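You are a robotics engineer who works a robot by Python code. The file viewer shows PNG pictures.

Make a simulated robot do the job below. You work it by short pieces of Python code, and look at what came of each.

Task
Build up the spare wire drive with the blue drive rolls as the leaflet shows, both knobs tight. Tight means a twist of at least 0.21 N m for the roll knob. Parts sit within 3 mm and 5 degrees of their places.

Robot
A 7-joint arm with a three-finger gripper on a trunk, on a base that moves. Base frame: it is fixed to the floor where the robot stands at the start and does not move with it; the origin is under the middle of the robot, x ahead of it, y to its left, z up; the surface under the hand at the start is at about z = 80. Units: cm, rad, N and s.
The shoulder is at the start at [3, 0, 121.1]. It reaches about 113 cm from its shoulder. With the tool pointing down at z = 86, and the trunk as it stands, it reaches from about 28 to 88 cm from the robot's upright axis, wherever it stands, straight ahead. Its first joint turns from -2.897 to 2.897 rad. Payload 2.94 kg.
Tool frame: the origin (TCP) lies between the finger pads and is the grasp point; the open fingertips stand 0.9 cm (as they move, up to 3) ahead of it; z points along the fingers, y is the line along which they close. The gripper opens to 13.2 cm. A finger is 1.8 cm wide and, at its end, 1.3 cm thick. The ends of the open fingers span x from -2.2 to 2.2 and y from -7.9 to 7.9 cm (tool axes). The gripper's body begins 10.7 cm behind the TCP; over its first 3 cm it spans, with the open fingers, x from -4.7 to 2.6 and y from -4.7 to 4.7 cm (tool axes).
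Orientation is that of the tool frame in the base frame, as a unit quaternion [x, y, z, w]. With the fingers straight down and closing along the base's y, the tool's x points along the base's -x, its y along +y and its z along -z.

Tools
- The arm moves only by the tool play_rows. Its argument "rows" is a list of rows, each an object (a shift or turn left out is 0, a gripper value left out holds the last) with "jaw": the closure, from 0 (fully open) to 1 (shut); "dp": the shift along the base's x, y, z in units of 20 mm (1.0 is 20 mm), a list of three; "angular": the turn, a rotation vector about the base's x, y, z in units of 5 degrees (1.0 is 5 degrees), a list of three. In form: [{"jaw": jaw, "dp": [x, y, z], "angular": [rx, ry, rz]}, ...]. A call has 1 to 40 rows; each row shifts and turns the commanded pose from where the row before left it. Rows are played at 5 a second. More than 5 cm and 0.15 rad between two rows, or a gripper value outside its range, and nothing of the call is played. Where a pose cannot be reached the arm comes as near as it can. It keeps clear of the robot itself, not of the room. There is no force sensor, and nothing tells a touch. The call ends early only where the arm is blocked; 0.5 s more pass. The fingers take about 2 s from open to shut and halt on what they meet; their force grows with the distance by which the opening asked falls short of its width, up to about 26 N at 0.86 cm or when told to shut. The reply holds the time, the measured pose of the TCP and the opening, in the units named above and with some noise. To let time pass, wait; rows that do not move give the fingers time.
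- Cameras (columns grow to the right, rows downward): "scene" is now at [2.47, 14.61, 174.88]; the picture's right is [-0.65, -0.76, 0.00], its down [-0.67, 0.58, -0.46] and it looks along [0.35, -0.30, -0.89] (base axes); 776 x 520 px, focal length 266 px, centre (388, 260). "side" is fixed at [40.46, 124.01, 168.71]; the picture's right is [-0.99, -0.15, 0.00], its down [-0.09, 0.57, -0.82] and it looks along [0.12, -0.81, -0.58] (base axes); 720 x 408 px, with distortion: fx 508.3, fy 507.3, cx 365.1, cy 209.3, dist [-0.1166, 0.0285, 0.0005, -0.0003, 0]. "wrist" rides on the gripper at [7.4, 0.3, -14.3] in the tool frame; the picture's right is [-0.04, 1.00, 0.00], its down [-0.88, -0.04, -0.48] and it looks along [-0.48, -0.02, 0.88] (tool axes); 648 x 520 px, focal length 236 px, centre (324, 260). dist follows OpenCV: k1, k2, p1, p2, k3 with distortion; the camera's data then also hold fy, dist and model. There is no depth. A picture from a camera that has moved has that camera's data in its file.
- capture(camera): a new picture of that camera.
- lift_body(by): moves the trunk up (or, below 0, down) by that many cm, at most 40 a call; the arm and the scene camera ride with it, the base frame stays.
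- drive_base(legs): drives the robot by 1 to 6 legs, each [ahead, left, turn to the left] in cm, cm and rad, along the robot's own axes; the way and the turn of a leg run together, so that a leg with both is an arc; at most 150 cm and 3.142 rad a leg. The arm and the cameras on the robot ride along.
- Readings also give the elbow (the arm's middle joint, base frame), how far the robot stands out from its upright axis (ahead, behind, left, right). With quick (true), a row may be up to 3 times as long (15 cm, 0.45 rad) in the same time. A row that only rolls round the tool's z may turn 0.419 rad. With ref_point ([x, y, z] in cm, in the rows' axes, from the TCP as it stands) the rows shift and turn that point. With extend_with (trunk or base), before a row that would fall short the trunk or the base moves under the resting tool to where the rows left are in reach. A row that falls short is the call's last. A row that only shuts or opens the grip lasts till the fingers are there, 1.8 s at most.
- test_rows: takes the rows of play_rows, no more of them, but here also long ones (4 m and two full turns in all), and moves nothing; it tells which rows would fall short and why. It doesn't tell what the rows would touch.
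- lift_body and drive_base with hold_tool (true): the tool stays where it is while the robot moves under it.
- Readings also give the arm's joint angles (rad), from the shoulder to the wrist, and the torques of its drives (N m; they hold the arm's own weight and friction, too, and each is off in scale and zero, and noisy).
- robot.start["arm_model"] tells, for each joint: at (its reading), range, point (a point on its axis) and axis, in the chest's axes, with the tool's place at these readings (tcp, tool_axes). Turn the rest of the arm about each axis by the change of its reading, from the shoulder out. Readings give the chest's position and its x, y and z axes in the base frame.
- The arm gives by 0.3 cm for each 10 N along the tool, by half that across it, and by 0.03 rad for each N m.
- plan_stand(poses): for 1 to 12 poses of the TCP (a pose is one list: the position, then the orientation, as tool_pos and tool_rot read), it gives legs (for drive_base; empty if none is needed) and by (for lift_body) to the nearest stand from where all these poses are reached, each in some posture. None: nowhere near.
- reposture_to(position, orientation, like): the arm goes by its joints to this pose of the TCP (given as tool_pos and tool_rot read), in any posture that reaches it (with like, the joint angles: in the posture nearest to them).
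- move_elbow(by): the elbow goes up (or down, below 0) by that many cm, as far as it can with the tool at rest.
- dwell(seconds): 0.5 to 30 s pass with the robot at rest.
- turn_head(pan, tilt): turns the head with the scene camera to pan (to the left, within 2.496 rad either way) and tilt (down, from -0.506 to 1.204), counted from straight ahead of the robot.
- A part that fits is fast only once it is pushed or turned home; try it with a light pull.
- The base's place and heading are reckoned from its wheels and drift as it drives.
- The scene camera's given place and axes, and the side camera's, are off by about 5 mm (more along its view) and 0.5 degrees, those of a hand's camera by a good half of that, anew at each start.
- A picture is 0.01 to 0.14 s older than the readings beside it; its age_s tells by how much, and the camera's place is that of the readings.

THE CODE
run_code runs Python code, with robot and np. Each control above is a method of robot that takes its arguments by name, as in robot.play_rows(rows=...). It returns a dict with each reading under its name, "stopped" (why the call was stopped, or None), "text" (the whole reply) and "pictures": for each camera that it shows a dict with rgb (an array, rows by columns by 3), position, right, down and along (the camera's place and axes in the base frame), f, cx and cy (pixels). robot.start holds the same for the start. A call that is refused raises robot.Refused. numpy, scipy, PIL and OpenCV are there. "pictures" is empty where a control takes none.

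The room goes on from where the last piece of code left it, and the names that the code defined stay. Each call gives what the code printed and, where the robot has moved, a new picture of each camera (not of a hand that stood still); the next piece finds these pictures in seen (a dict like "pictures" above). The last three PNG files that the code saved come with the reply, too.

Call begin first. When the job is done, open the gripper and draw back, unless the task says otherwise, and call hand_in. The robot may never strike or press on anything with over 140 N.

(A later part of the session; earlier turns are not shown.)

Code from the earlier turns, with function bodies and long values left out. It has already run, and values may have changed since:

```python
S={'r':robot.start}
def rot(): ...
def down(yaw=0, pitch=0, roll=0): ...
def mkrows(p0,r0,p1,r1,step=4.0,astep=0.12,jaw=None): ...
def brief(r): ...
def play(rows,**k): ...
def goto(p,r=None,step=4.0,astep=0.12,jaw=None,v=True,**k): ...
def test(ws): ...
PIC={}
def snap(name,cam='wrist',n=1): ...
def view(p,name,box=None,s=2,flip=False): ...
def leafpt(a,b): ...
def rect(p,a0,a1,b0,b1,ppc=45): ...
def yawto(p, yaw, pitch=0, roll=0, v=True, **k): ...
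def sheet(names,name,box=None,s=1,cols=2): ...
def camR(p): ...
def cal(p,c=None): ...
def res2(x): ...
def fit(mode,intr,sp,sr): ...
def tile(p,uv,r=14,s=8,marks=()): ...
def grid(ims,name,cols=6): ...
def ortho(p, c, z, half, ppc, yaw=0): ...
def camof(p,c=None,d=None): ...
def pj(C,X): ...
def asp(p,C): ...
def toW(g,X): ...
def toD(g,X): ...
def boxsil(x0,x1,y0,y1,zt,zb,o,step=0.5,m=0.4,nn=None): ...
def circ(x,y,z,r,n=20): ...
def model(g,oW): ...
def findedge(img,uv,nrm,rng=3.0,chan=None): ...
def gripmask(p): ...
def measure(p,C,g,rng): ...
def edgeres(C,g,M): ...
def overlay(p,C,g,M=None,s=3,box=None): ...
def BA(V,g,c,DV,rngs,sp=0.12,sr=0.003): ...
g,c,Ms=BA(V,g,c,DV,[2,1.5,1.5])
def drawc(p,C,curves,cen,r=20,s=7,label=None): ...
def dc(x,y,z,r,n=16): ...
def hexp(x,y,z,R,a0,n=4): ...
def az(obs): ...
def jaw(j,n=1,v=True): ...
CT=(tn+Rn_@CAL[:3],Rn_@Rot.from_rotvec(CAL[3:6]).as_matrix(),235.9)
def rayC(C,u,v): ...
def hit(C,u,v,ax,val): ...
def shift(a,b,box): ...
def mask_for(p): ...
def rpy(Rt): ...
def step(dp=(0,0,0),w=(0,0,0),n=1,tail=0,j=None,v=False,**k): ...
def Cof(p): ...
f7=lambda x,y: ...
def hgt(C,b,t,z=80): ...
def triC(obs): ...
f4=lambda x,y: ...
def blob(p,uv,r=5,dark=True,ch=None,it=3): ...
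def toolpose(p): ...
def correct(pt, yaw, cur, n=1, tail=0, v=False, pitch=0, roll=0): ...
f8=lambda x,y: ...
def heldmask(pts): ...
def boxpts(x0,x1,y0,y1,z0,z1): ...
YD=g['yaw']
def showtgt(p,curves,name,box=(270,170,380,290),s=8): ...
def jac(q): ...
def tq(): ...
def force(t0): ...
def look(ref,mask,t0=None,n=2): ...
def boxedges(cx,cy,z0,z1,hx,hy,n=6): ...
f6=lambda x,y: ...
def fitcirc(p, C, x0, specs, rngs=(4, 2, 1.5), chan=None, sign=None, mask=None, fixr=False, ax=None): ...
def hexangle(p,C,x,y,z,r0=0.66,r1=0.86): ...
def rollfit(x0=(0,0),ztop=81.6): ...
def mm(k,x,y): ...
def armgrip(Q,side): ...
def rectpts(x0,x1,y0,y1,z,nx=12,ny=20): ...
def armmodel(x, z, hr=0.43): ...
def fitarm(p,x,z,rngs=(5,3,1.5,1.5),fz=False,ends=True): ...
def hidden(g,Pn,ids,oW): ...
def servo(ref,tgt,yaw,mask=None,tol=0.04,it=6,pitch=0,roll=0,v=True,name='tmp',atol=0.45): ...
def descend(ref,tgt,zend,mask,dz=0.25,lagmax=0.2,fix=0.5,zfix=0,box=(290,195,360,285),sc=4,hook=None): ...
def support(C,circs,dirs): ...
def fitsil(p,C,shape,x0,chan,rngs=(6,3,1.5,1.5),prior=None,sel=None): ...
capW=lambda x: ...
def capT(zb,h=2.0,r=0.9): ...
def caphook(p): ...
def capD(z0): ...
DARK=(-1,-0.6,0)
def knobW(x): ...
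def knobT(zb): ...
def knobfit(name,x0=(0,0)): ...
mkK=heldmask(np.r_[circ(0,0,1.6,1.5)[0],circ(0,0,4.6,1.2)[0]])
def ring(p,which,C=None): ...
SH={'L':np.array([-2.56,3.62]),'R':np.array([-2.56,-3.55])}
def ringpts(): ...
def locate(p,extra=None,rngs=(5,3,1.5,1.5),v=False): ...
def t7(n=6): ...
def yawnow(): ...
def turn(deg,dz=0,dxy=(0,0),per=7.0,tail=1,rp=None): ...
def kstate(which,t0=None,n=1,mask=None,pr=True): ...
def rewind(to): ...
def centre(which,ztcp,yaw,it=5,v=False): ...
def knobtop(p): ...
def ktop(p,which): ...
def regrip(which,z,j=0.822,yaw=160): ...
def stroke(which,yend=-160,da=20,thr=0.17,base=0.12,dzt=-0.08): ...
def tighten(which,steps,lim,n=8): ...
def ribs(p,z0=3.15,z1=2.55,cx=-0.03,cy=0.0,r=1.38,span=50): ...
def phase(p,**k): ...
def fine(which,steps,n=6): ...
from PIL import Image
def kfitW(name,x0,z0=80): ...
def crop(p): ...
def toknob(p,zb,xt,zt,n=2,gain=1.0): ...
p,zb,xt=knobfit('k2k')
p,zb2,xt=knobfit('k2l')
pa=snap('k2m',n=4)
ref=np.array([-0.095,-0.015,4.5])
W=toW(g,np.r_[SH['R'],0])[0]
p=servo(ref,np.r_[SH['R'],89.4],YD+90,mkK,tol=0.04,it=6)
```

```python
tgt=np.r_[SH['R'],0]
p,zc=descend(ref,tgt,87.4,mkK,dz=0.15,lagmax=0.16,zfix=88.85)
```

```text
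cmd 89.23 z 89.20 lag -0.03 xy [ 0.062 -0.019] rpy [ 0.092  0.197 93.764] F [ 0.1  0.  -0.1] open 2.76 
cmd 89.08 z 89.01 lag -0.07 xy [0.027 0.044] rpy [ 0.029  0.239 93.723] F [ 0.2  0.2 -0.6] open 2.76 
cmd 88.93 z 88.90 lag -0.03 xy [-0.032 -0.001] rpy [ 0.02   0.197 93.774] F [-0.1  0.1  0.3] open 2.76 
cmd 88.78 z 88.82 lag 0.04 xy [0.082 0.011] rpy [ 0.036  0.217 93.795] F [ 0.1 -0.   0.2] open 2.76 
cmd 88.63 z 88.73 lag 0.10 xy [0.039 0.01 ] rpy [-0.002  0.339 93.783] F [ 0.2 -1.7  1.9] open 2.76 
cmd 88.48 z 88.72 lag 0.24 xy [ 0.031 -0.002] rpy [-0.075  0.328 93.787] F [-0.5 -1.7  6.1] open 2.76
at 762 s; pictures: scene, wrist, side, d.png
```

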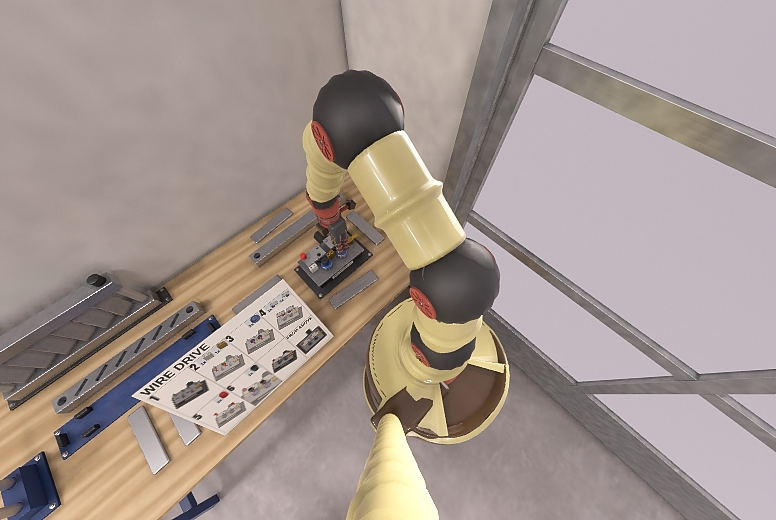

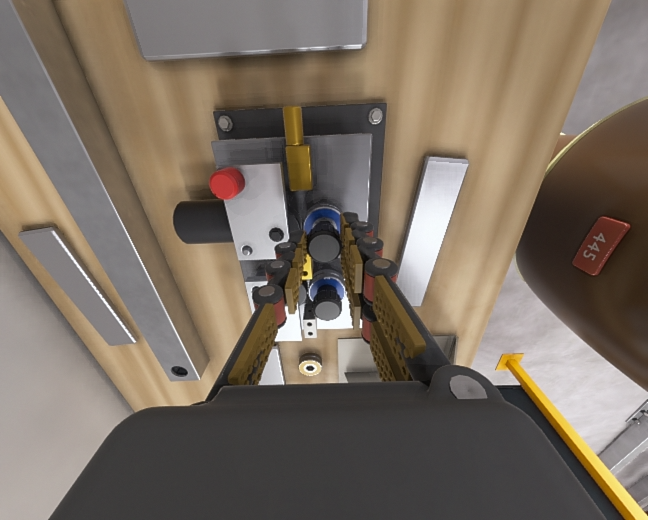

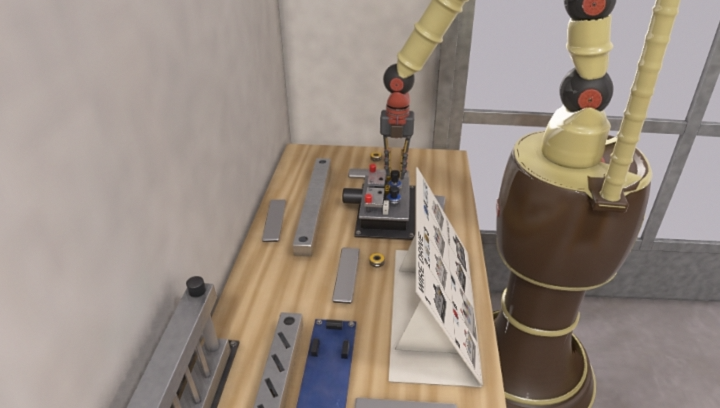

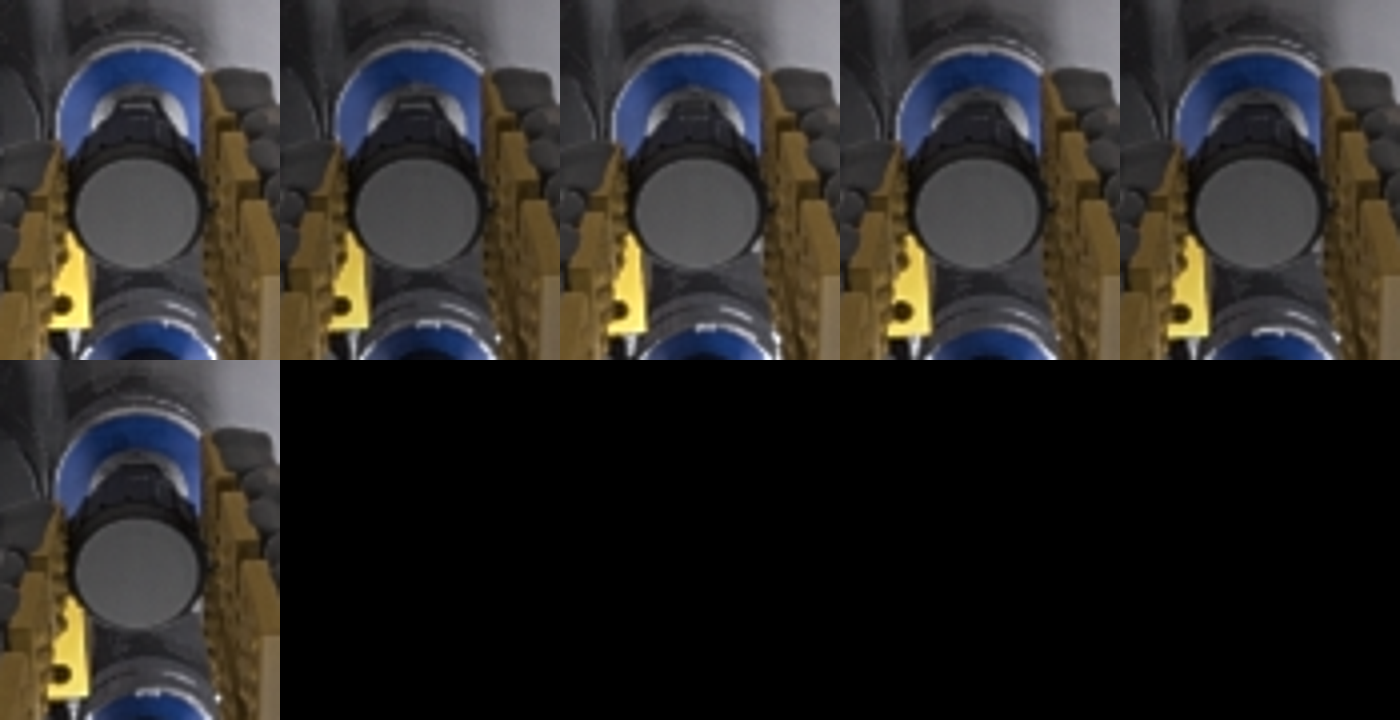

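```python
step((0,0,0.6),tail=1);step((0,0,2.9),n=2,tail=2)
p=snap('k2o',n=8);locate(p,mkK,v=True)
print(fitsil(p,CT,knobT(4.5),(-0.09,-0.02,1.39,2.85),DARK,rngs=(2,1.5,1.5),prior=(.01,.01,3,3)))
def showstud(p,which,box=(300,190,350,240),s=16):
    from PIL import ImageDraw
    C=p['C'];W=toW(g,np.r_[SH[which],0])[0]
    im=Image.fromarray(p['rgb']).crop(box).resize(((box[2]-box[0])*s,(box[3]-box[1])*s),Image.BICUBIC);im2=im.copy();d=ImageDraw.Draw(im2)
    for zz,r,col in ((88.7,0.4,'red'),(87.6,1.15,'lime'),(87.6,1.9,'lime'),(88.7,0.01,'red')):
        for u in pj(C,circ(W[0],W[1],zz,r,36)[0]):
            x,y=(u[0]-box[0])*s,(u[1]-box[1])*s;d.ellipse((x-1.5,y-1.5,x+1.5,y+1.5),fill=col)
    return [im,im2]
q=PIC['Q4'];locate(q,mkK,v=True)
print(toD(g,p['Tt'][0]),toD(g,q['Tt'][0]))
grid(showstud(p,'R',s=12)+showstud(q,'L',s=12),'d.png',2)
```

```text
loc n 127 39 med 0.11 d [0.232 0.015 0.059] [-0.058 -0.003 -0.032]
(array([-0.106, -0.003,  1.35 ,  2.955]), 0.118)
loc n 161 104 med 0.1 d [ 0.015 -0.126 -0.017] [-0.002 -0.054 -0.066]
[[-2.462 -3.553 96.475]] [[-2.533  3.523 95.905]]
at 764 s; pictures: scene, wrist, side, d.png
```

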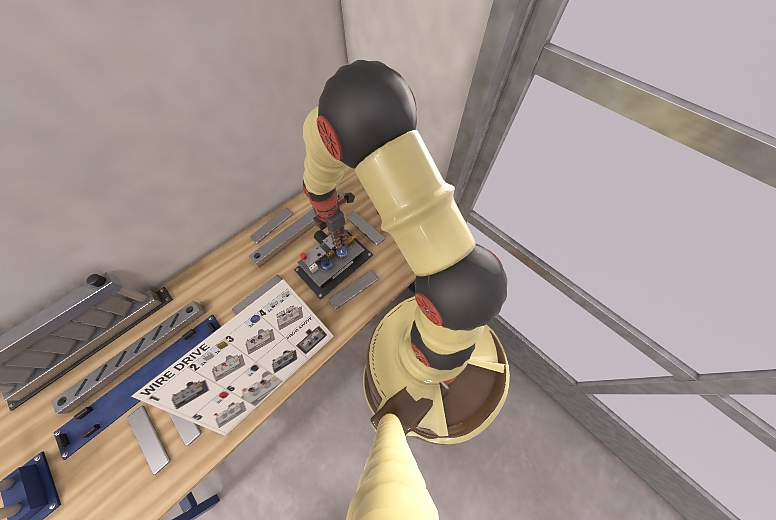

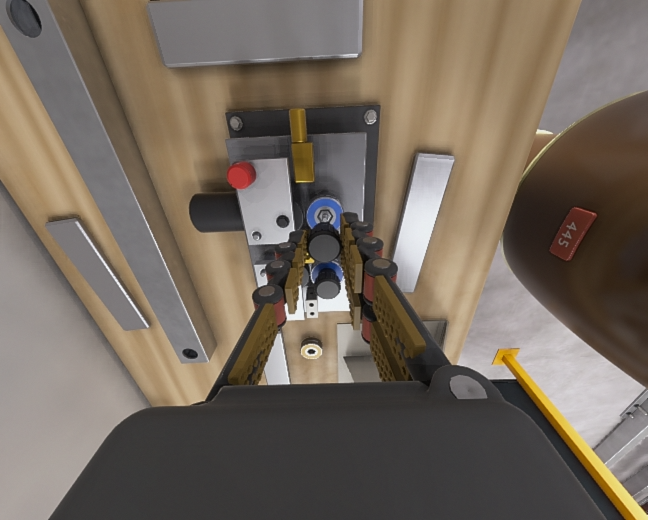

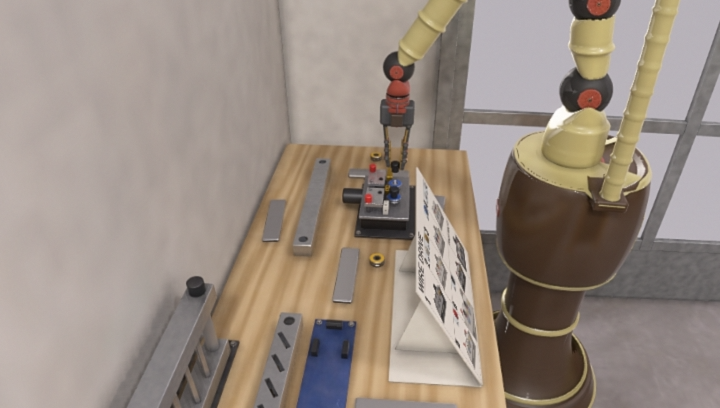

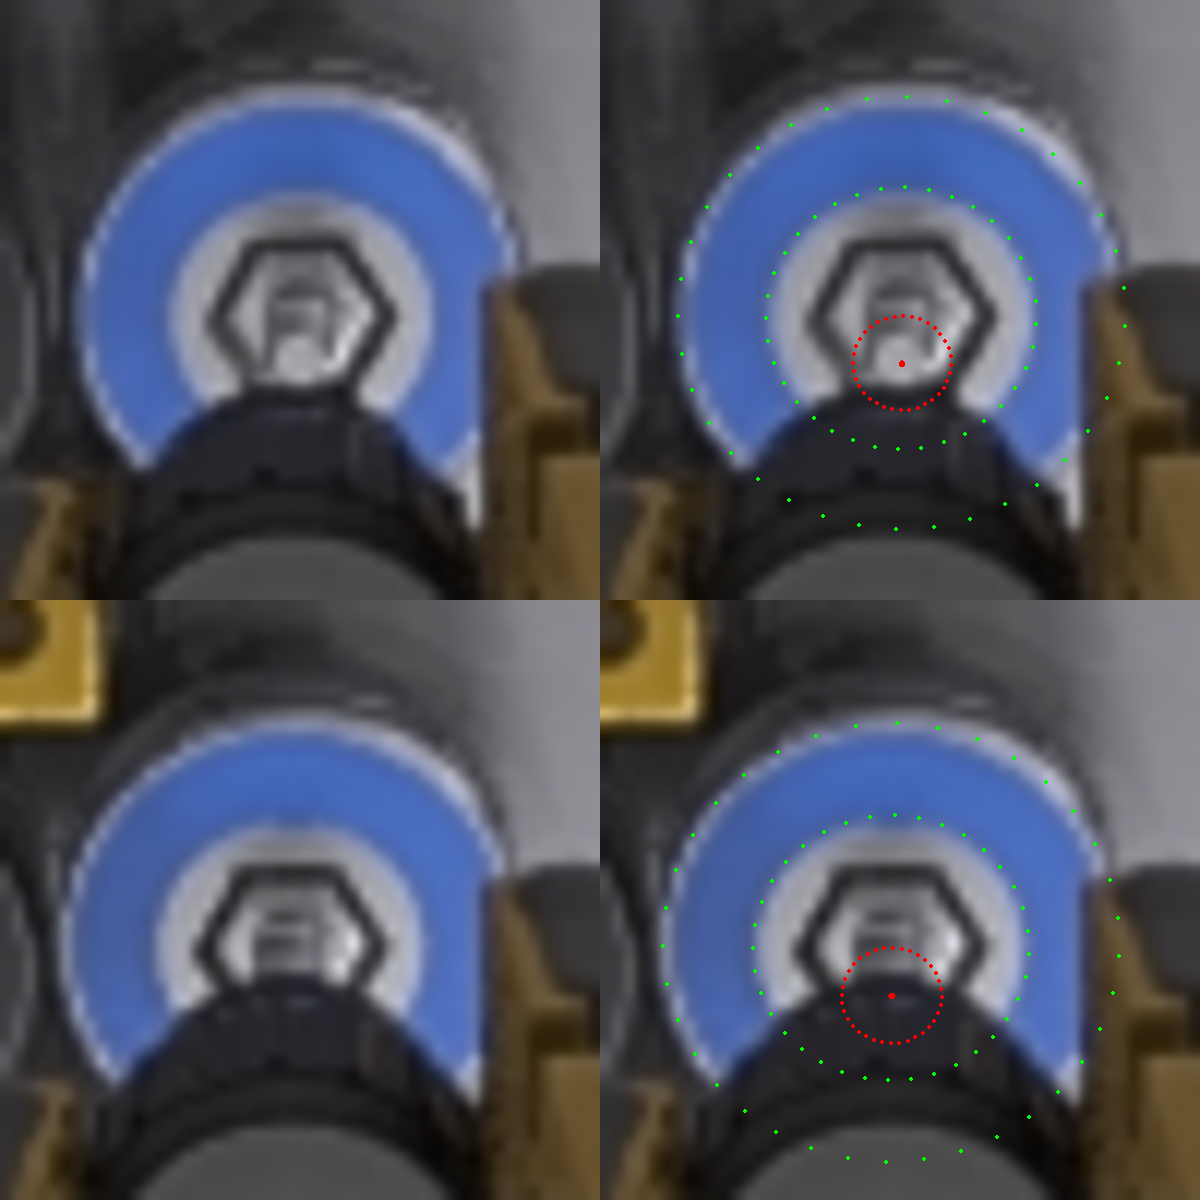

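```python
ref=np.array([-0.13,-0.01,4.5])
p=servo(ref,np.r_[SH['R']+np.array([-0.02,-0.01]),89.15],YD+90,mkK,tol=0.035,it=7)
p,zc=descend(ref,tgt+np.array([-0.02,-0.01,0]),87.4,mkK,dz=0.12,lagmax=0.16,zfix=88.8)
```

```text
err [0.131 0.117 2.827] ang [-0.233 -0.034  0.12 ] n 127
 err [-0.145 -0.037  0.05 ] ang [-0.204 -0.052  0.128] n 119
 err [-0.018  0.026 -0.009] ang [-0.192  0.037  0.151] n 122
cmd 89.03 z 89.09 lag 0.06 xy [0.017 0.008] rpy [ 0.035  0.182 93.76 ] F [-0.5  0.8  0.6] open 2.76 
cmd 88.91 z 88.90 lag -0.01 xy [ 0.062 -0.016] rpy [ 0.049  0.185 93.771] F [ 0.3  0.2 -0.5] open 2.76 
cmd 88.79 z 88.73 lag -0.05 xy [-0.064 -0.033] rpy [ 0.035  0.177 93.782] F [ 0.6  0.4 -1.4] open 2.76 
cmd 88.67 z 88.68 lag 0.01 xy [ 0.032 -0.003] rpy [ 0.107  0.224 93.808] F [-1.1 -0.7  2.7] open 2.76 
cmd 88.55 z 88.47 lag -0.08 xy [ 0.064 -0.029] rpy [ 0.107  0.236 93.764] F [-0.  -0.2 -0.9] open 2.76 
cmd 88.43 z 88.36 lag -0.07 xy [ 0.014 -0.02 ] rpy [-0.007  0.229 93.749] F [-0.1 -1.2  0.2] open 2.76 
cmd 88.31 z 88.32 lag 0.01 xy [ 0.008 -0.019] rpy [-0.077  0.259 93.73 ] F [ 0.7 -1.4  0.6] open 2.76 
cmd 88.19 z 88.14 lag -0.05 xy [ 0.023 -0.062] rpy [-0.074  0.34  93.802] F [ 1.7 -1.8  0. ] open 2.77 
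cmd 88.07 z 88.11 lag 0.04 xy [ 0.022 -0.065] rpy [-0.088  0.314 93.793] F [ 1.9 -1.6  0.6] open 2.77 
cmd 87.95 z 88.12 lag 0.17 xy [ 0.023 -0.067] rpy [-0.085  0.313 93.789] F [ 0.8 -1.8  6.3] open 2.77
at 770 s; pictures: scene, wrist, side, d.png
```

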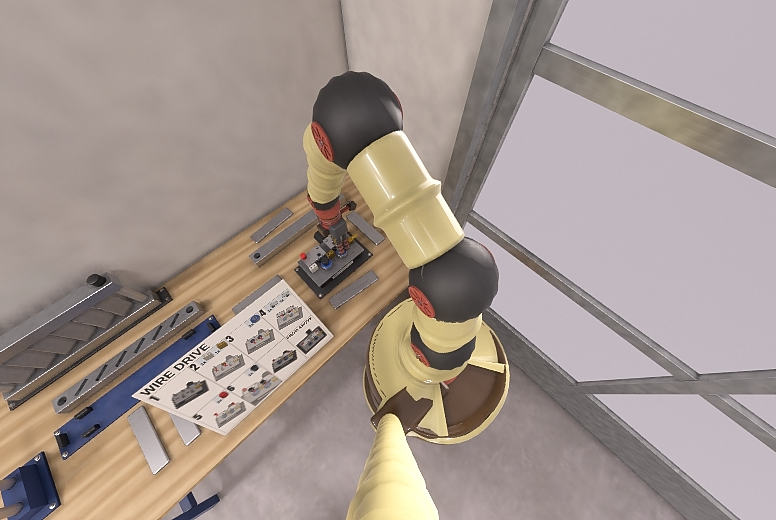

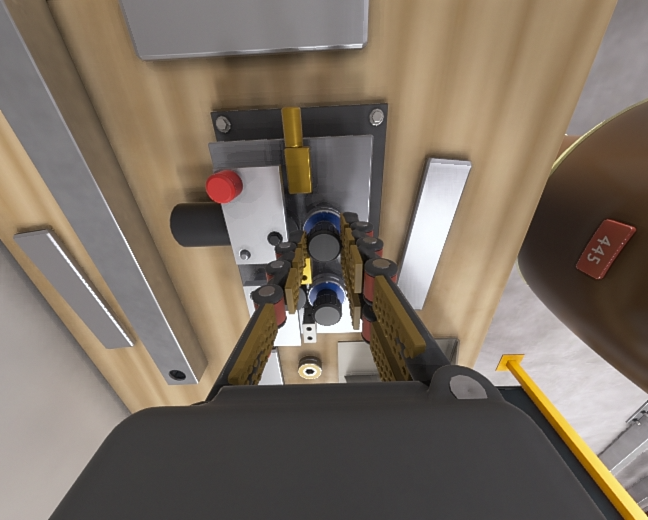

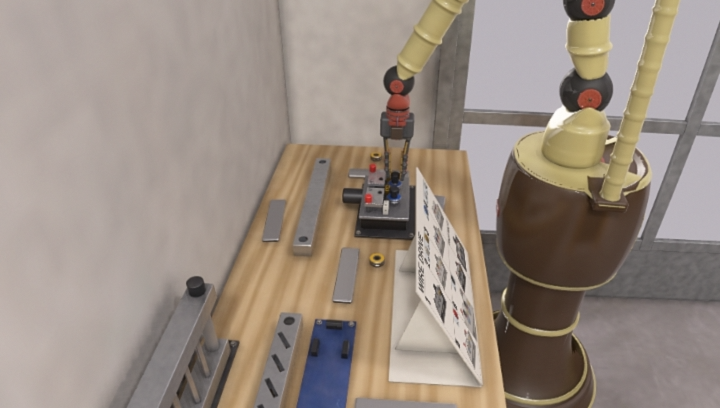

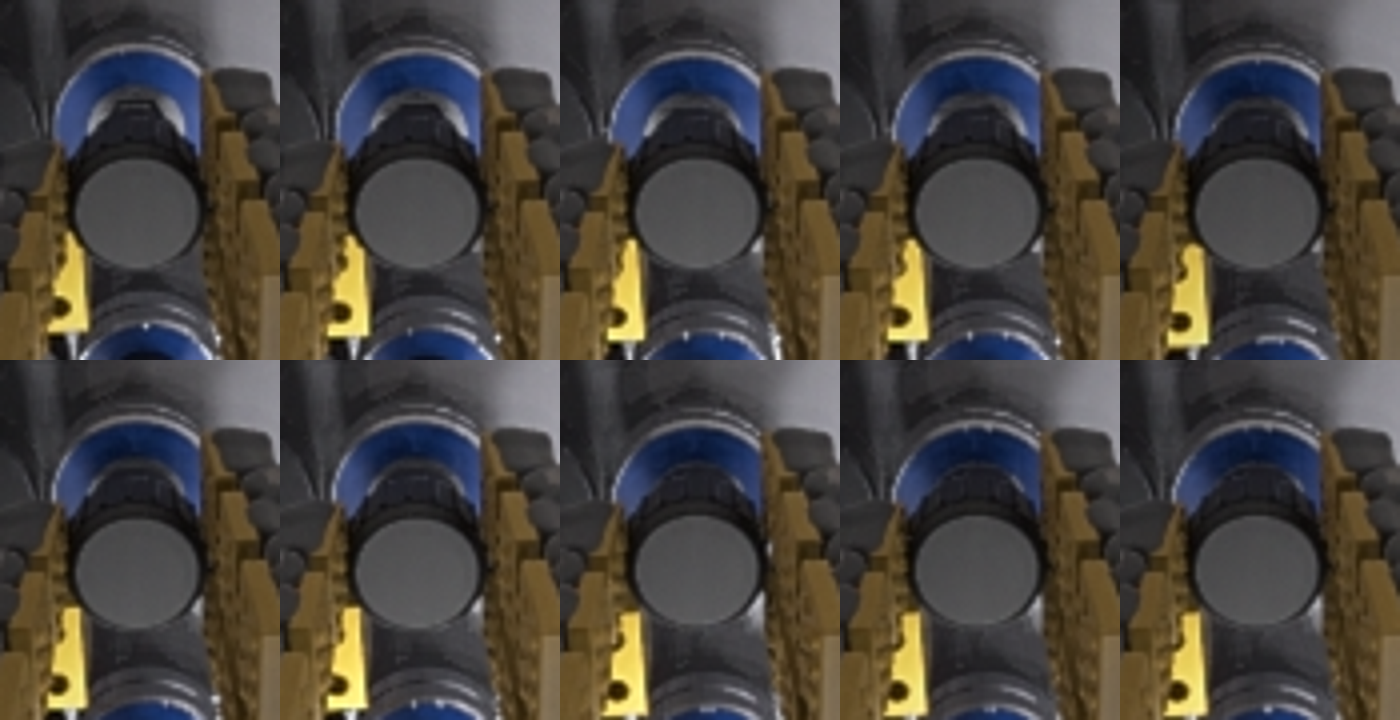

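```python
ref=np.array([-0.16,-0.01,4.5]);t0=S['t0'];ims=[]
kstate('R',t0)
for i in range(6):
    r=turn(-20);p,x=kstate('R',t0);ims.append(crop(p))
    if r['stopped'] or abs(tq()[6]-0.12)>0.2: break
grid(ims,'d.png',3)
```

```text
yaw 93.8 z 88.115 xy [ 0.002 -0.045] axis in tool [-0.205 -0.008] tilt [-0.097  0.323] readz 88.15 F [ 0.8 -1.8  6.3] t7 0.08 open 2.77
yaw 74.1 z 88.185 xy [-0.011 -0.063] axis in tool [-0.223  0.001] tilt [-0.306  0.137] readz 88.16 F [ 0.9 -1.2  6.6] t7 0.23 open 2.77
yaw 54.0 z 88.165 xy [ 0.003 -0.051] axis in tool [-0.197  0.025] tilt [-0.19  0.27] readz 88.15 F [ 0.5 -1.7  4.2] t7 0.15 open 2.77
yaw 34.1 z 88.126 xy [ 0.019 -0.035] axis in tool [-0.161  0.029] tilt [-0.373  0.337] readz 88.28 F [-1.5 -4.1  7. ] t7 0.1 open 2.77
yaw 13.8 z 88.128 xy [ 0.018 -0.022] axis in tool [-0.146  0.015] tilt [-0.358  0.309] readz 88.28 F [-3.1 -1.9  7.6] t7 0.08 open 2.77
yaw -5.9 z 88.124 xy [ 0.023 -0.014] axis in tool [-0.135 -0.   ] tilt [-0.453  0.162] readz 88.19 F [-2.  -3.2  7.2] t7 0.05 open 2.77
yaw -25.7 z 88.100 xy [ 0.052 -0.022] axis in tool [-0.103 -0.016] tilt [-0.522  0.028] readz 88.18 F [-1.5 -3.4  6.3] t7 0.07 open 2.77
at 775 s; pictures: scene, wrist, side, d.png
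```

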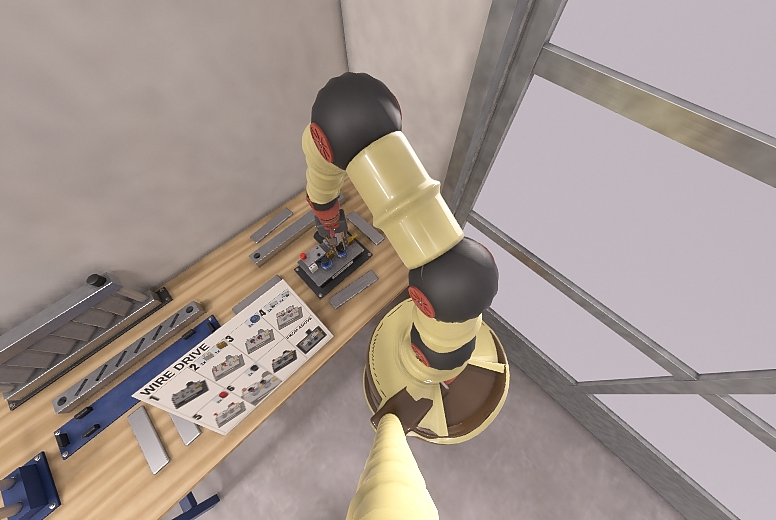

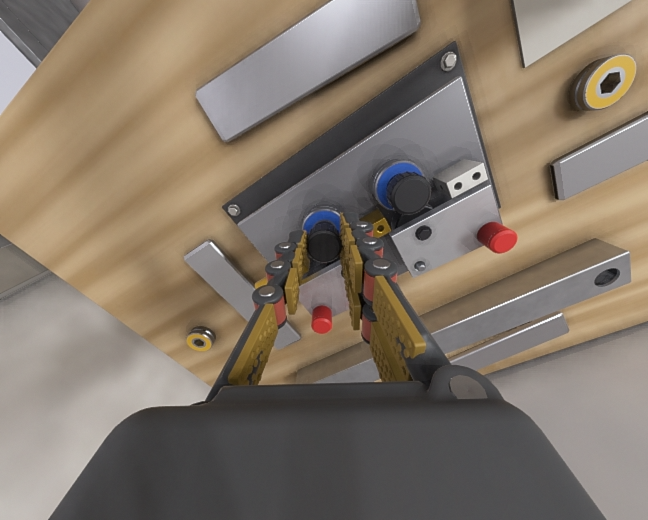

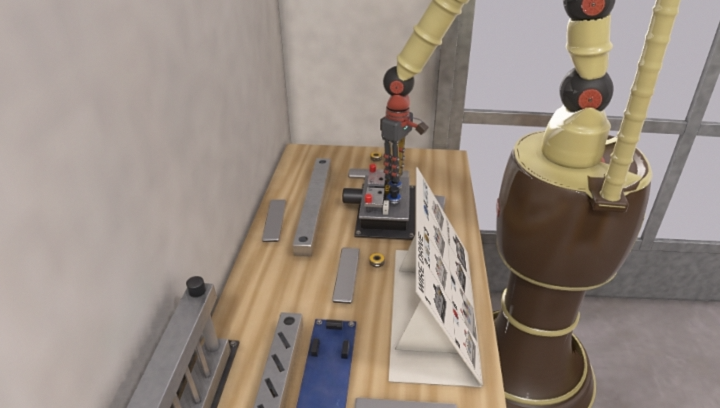

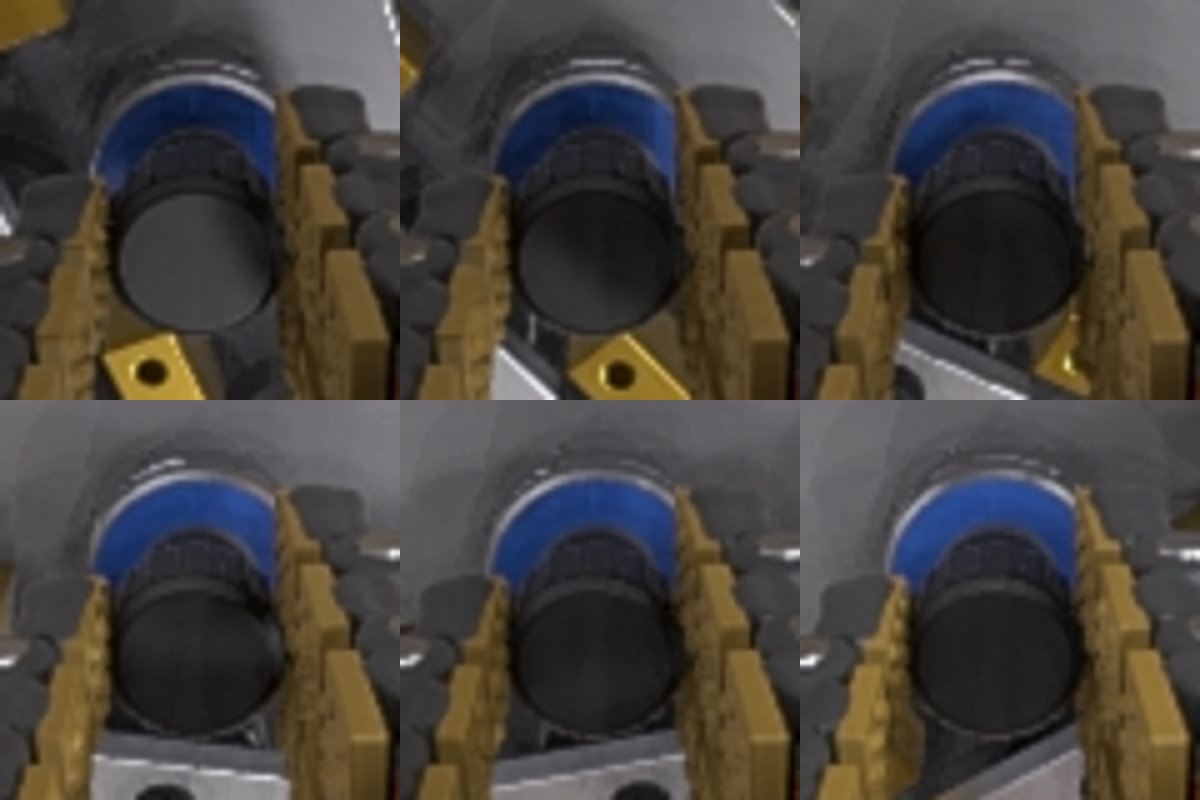

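```python
ims=[]
F=force(t0)
while S['yaw']>-155:
    d=min(20,S['yaw']+160)
    dxy=np.clip(F[:2]*0.012,-0.06,0.06)
    r=turn(-d,dxy=tuple(dxy),dz=-0.004);p,x=kstate('R',t0);ims.append(crop(p));F=force(t0)
    if r['stopped'] or abs(tq()[6]-0.12)>0.2: break
grid(ims,'d.png',4);print(S['yaw'],S['r']['joint angles'])
```

```text
yaw -45.9 z 88.166 xy [ 0.036 -0.025] axis in tool [-0.118 -0.021] tilt [-0.645 -0.287] readz 88.10 F [-1.4 -5.3  4.6] t7 0.1 open 2.77
yaw -66.3 z 88.192 xy [ 0.018 -0.032] axis in tool [-0.124 -0.016] tilt [-0.434 -0.235] readz 88.10 F [-1.  -1.   4.3] t7 0.14 open 2.77
yaw -86.2 z 88.091 xy [-0.001 -0.017] axis in tool [-0.143 -0.009] tilt [-0.324  0.251] readz 88.17 F [-1.3  0.1  4.2] t7 0.12 open 2.77
yaw -106.3 z 88.101 xy [-0.005 -0.02 ] axis in tool [-0.139 -0.012] tilt [-0.22   0.065] readz 88.16 F [-1.9 -0.6  5.5] t7 0.13 open 2.77
yaw -126.0 z 88.065 xy [-0.007 -0.03 ] axis in tool [-0.133 -0.024] tilt [-0.289 -0.196] readz 88.11 F [-1.2 -1.   5. ] t7 0.09 open 2.77
yaw -146.4 z 88.056 xy [-0.009 -0.023] axis in tool [-0.141 -0.026] tilt [-0.299  0.043] readz 88.11 F [-1.2 -0.4  4.8] t7 0.14 open 2.77
yaw -160.0 z 88.048 xy [-0.01  -0.026] axis in tool [-0.143 -0.032] tilt [-0.35  0.13] readz 88.09 F [0.7 2.3 4.1] t7 0.13 open 2.77
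-160.0 [0.063, 0.185, 0.719, 1.747, 0.017, 0.489, 2.716]
at 782 s; pictures: scene, wrist, side, d.png
```

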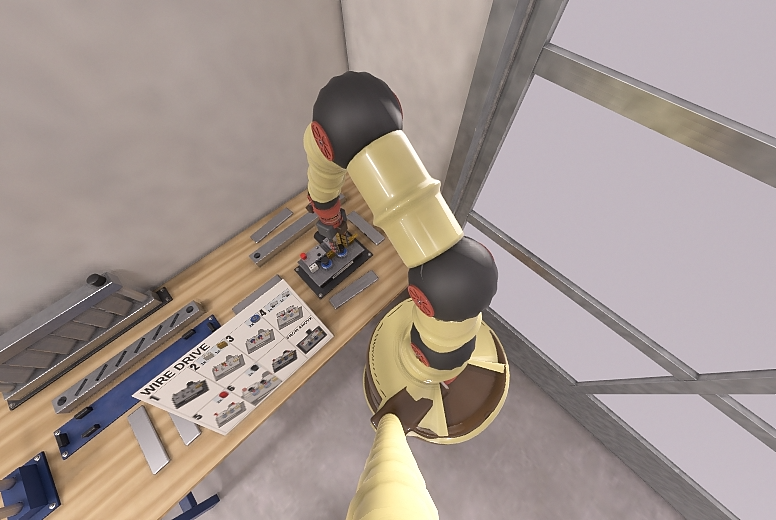

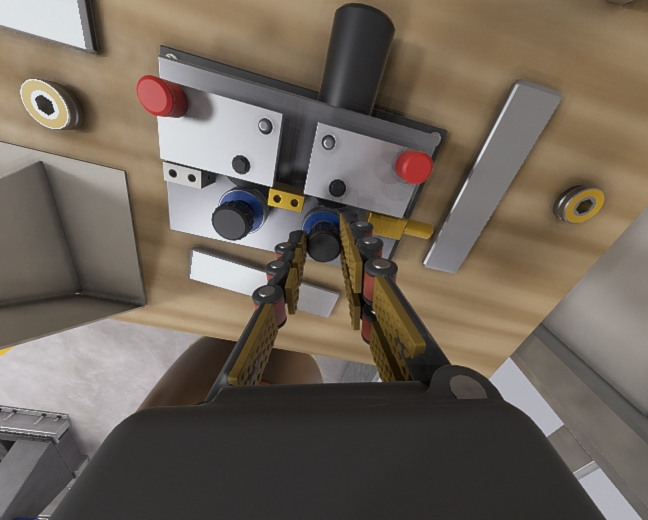

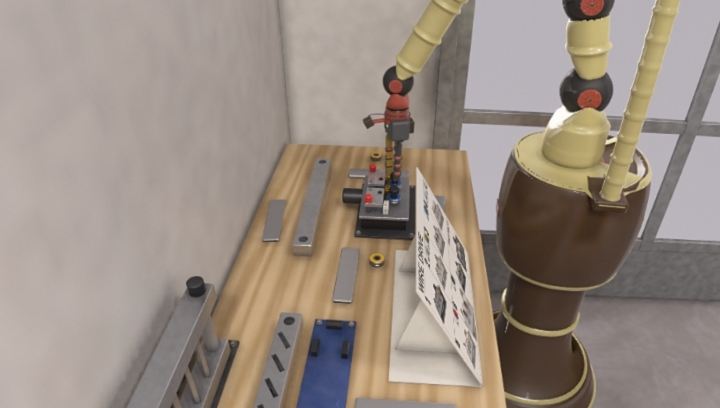

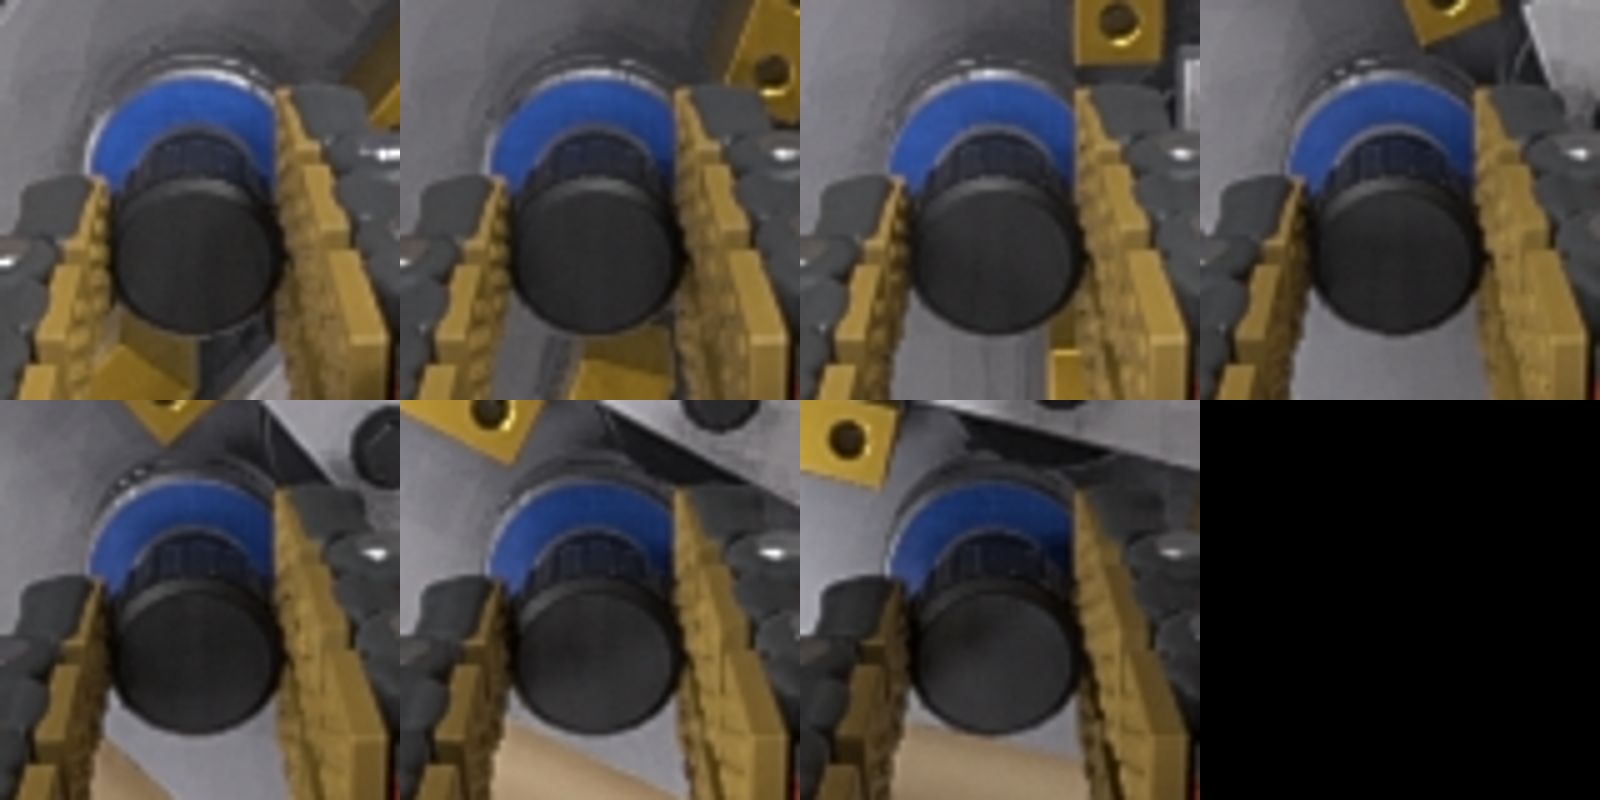

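```python
for d in (0.1,0.1,0.1):
    step((0,0,d),tail=1);kstate('R',t0)
step((0,0,-0.15),tail=1);kstate('R',t0);
```

```text
yaw -160.1 z 88.042 xy [-0.014 -0.029] axis in tool [-0.139 -0.033] tilt [-0.344  0.139] readz 88.09 F [1.2 2.4 2.2] t7 0.08 open 2.77
yaw -160.1 z 88.042 xy [-0.013 -0.025] axis in tool [-0.141 -0.03 ] tilt [-0.346  0.142] readz 88.09 F [ 1.9  2.4 -0.6] t7 0.13 open 2.77
yaw -160.1 z 88.042 xy [-0.011 -0.027] axis in tool [-0.142 -0.033] tilt [-0.35   0.149] readz 88.09 F [ 2.7  2.3 -3. ] t7 0.09 open 2.77
yaw -160.1 z 88.041 xy [-0.012 -0.03 ] axis in tool [-0.14  -0.036] tilt [-0.315  0.184] readz 88.09 F [ 2.6  2.7 -1.5] t7 0.16 open 2.77
at 784 s; pictures: scene, wrist, side
```

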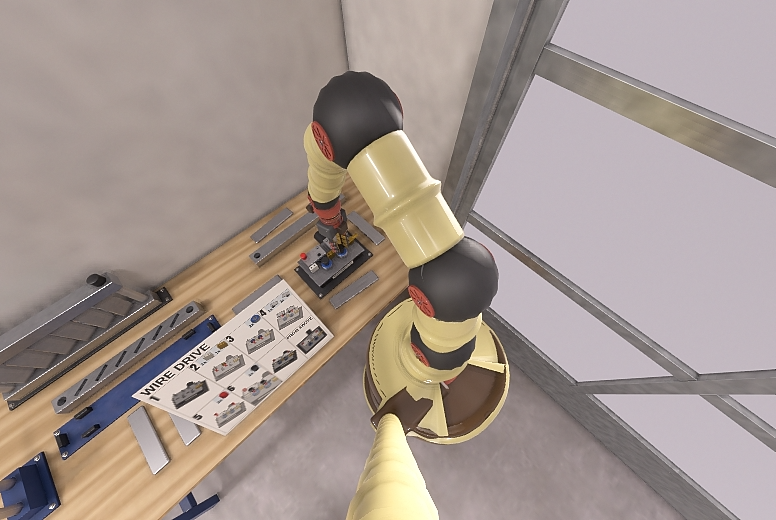

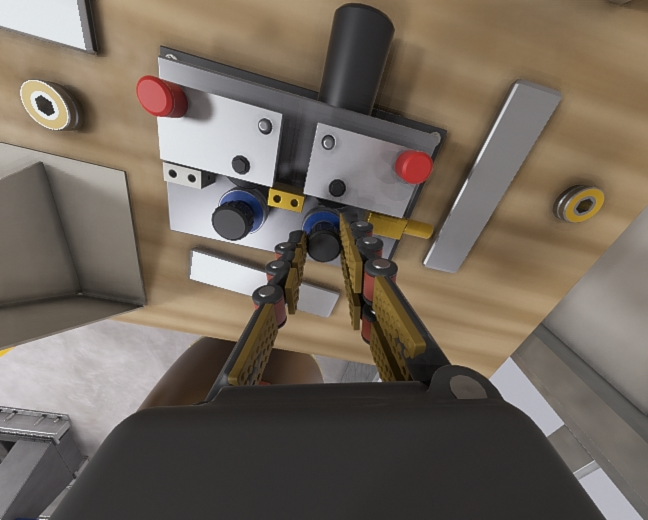

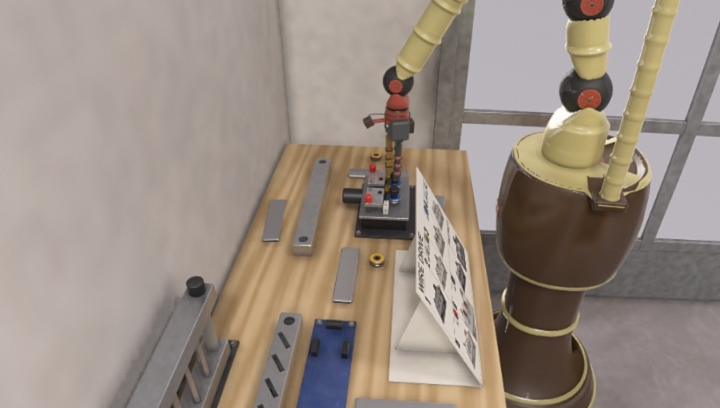

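```python
ref=np.array([-0.04,-0.02,4.52])
p=regrip('R',92.5);ims=[crop(p)]
print(stroke('R'));p=snap('tmp',n=2);ims.append(crop(p))
grid(ims,'d.png',2)
```

```text
top [90.59   1.131] tcp z 92.5
[-0.02 -0.13 -0.01  0.01  0.01  0.    0.04  0.02  0.03  0.01 -0.1  -0.14  0.02 -0.04 -0.03 -0.08]
yaw -160.2 z 87.907 xy [-0.043 -0.014] axis in tool [ 0.005 -0.022] tilt [-0.164 -0.217] readz 87.99 F [-2.4 -1.9 -0.5] t7 0.04 open 2.73
end
at 809 s; pictures: scene, wrist, side, d.png
```

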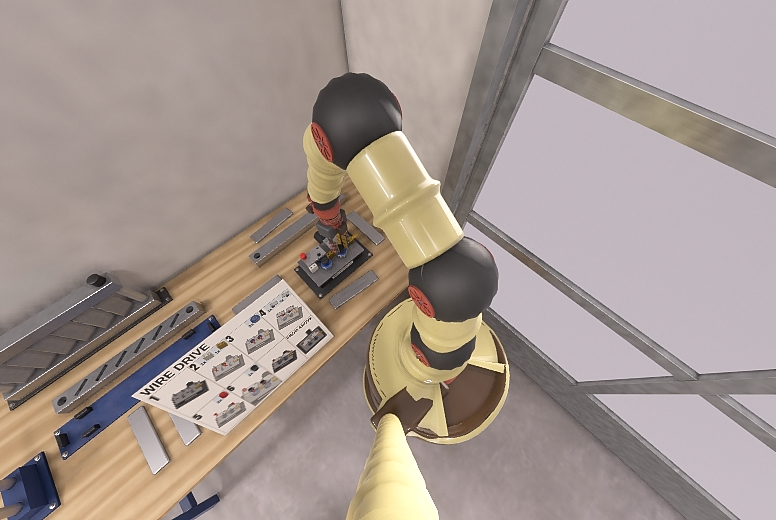

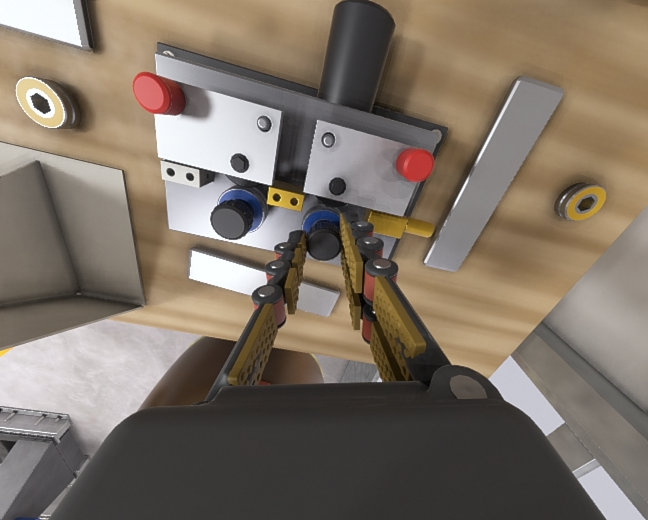

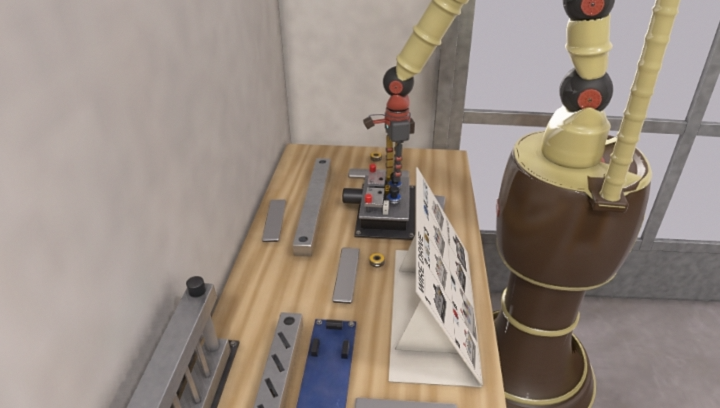

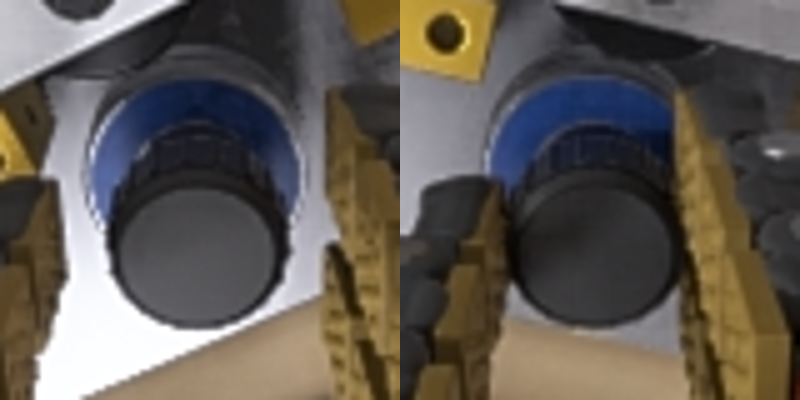

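```python
ims=[]
for k in range(2):
    p=regrip('R',92.45);ims.append(crop(p))
    res=stroke('R');print(res,S['yaw']);p=snap('tmp',n=2);ims.append(crop(p))
    if res!='end': break
grid(ims,'d.png',4)
```

```text
top [90.569  1.125] tcp z 92.49
[ 0.05  0.01  0.02  0.01 -0.08 -0.01  0.02  0.04  0.04  0.05 -0.02  0.    0.12 -0.02 -0.05 -0.06]
yaw -160.3 z 87.884 xy [ 0.035 -0.004] axis in tool [-0.072 -0.033] tilt [-0.1   -0.254] readz 87.95 F [-1.5  0.3 -1.6] t7 0.06 open 2.72
end -160
top [90.424  1.133] tcp z 92.43
[ 0.02  0.01  0.01 -0.01 -0.02 -0.09  0.04 -0.08 -0.06 -0.08  0.03 -0.02  0.02 -0.05 -0.02  0.02]
yaw -160.4 z 87.856 xy [-0.018 -0.041] axis in tool [-0.011 -0.054] tilt [ 0.201 -0.335] readz 88.03 F [-2.4  2.3 -4.1] t7 0.14 open 2.74
end -160
at 856 s; pictures: scene, wrist, side, d.png
```

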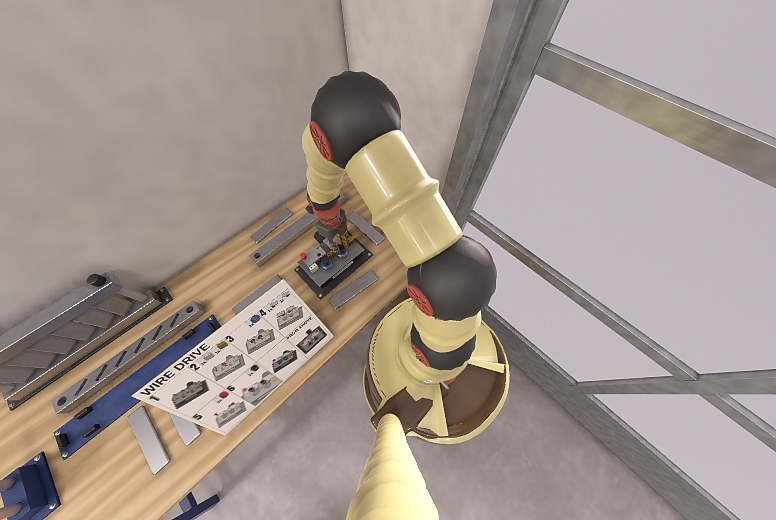

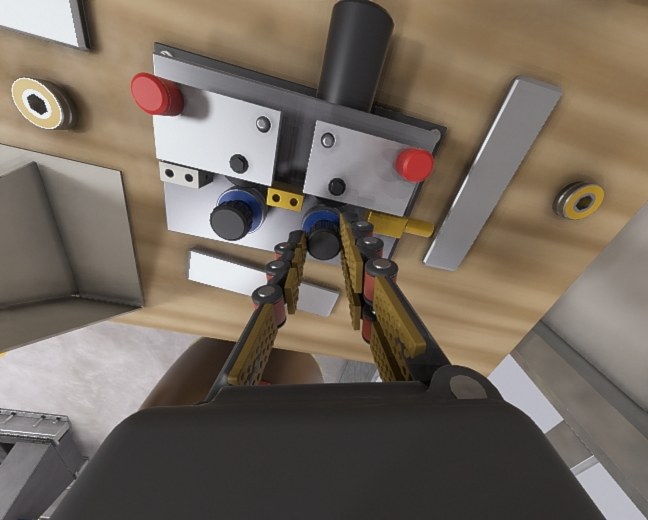

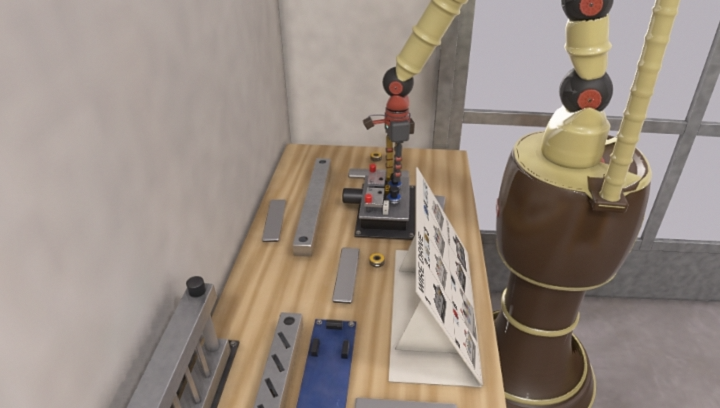

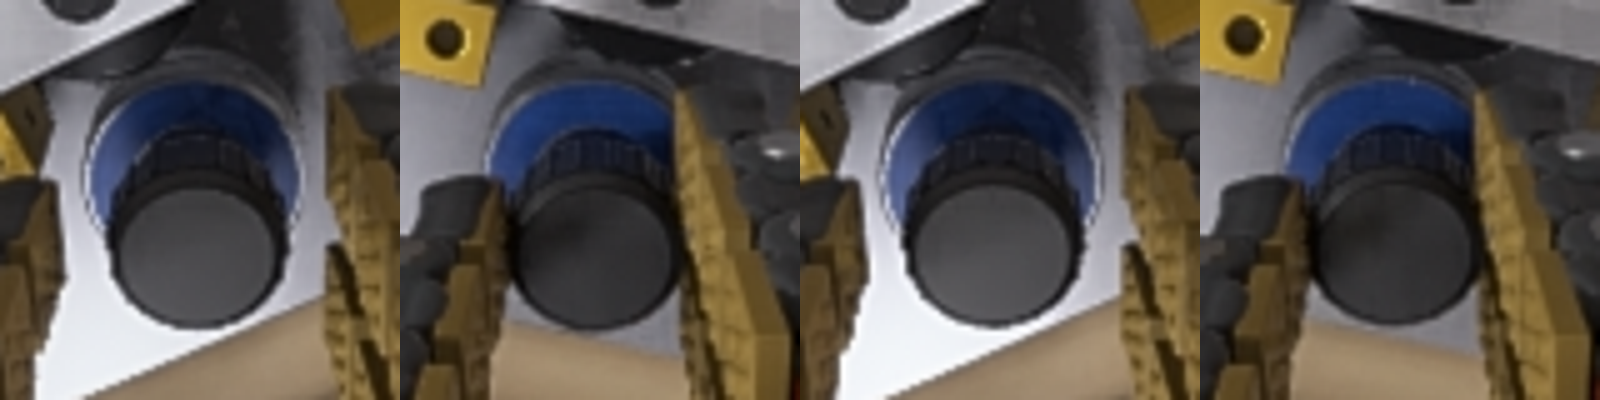

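```python
ims=[]
p=regrip('R',92.45);ims.append(crop(p))
res=stroke('R');print(res,S['yaw']);p=snap('tmp',n=2);ims.append(crop(p))
grid(ims,'d.png',4)
```

```text
top [90.372  1.13 ] tcp z 92.45
  yaw -100 torque 0.1
[ 0.    0.01 -0.03  0.02 -0.03  0.01 -0.09  0.    0.01  0.09  0.05  0.11  0.18  0.16 -0.02  0.11]
yaw -160.1 z 87.896 xy [-0.028 -0.024] axis in tool [-0.006 -0.035] tilt [-0.143 -0.164] readz 87.92 F [-2.7 -0.4 -0.5] t7 0.23 open 2.71
end -160
at 885 s; pictures: scene, wrist, side, d.png
```

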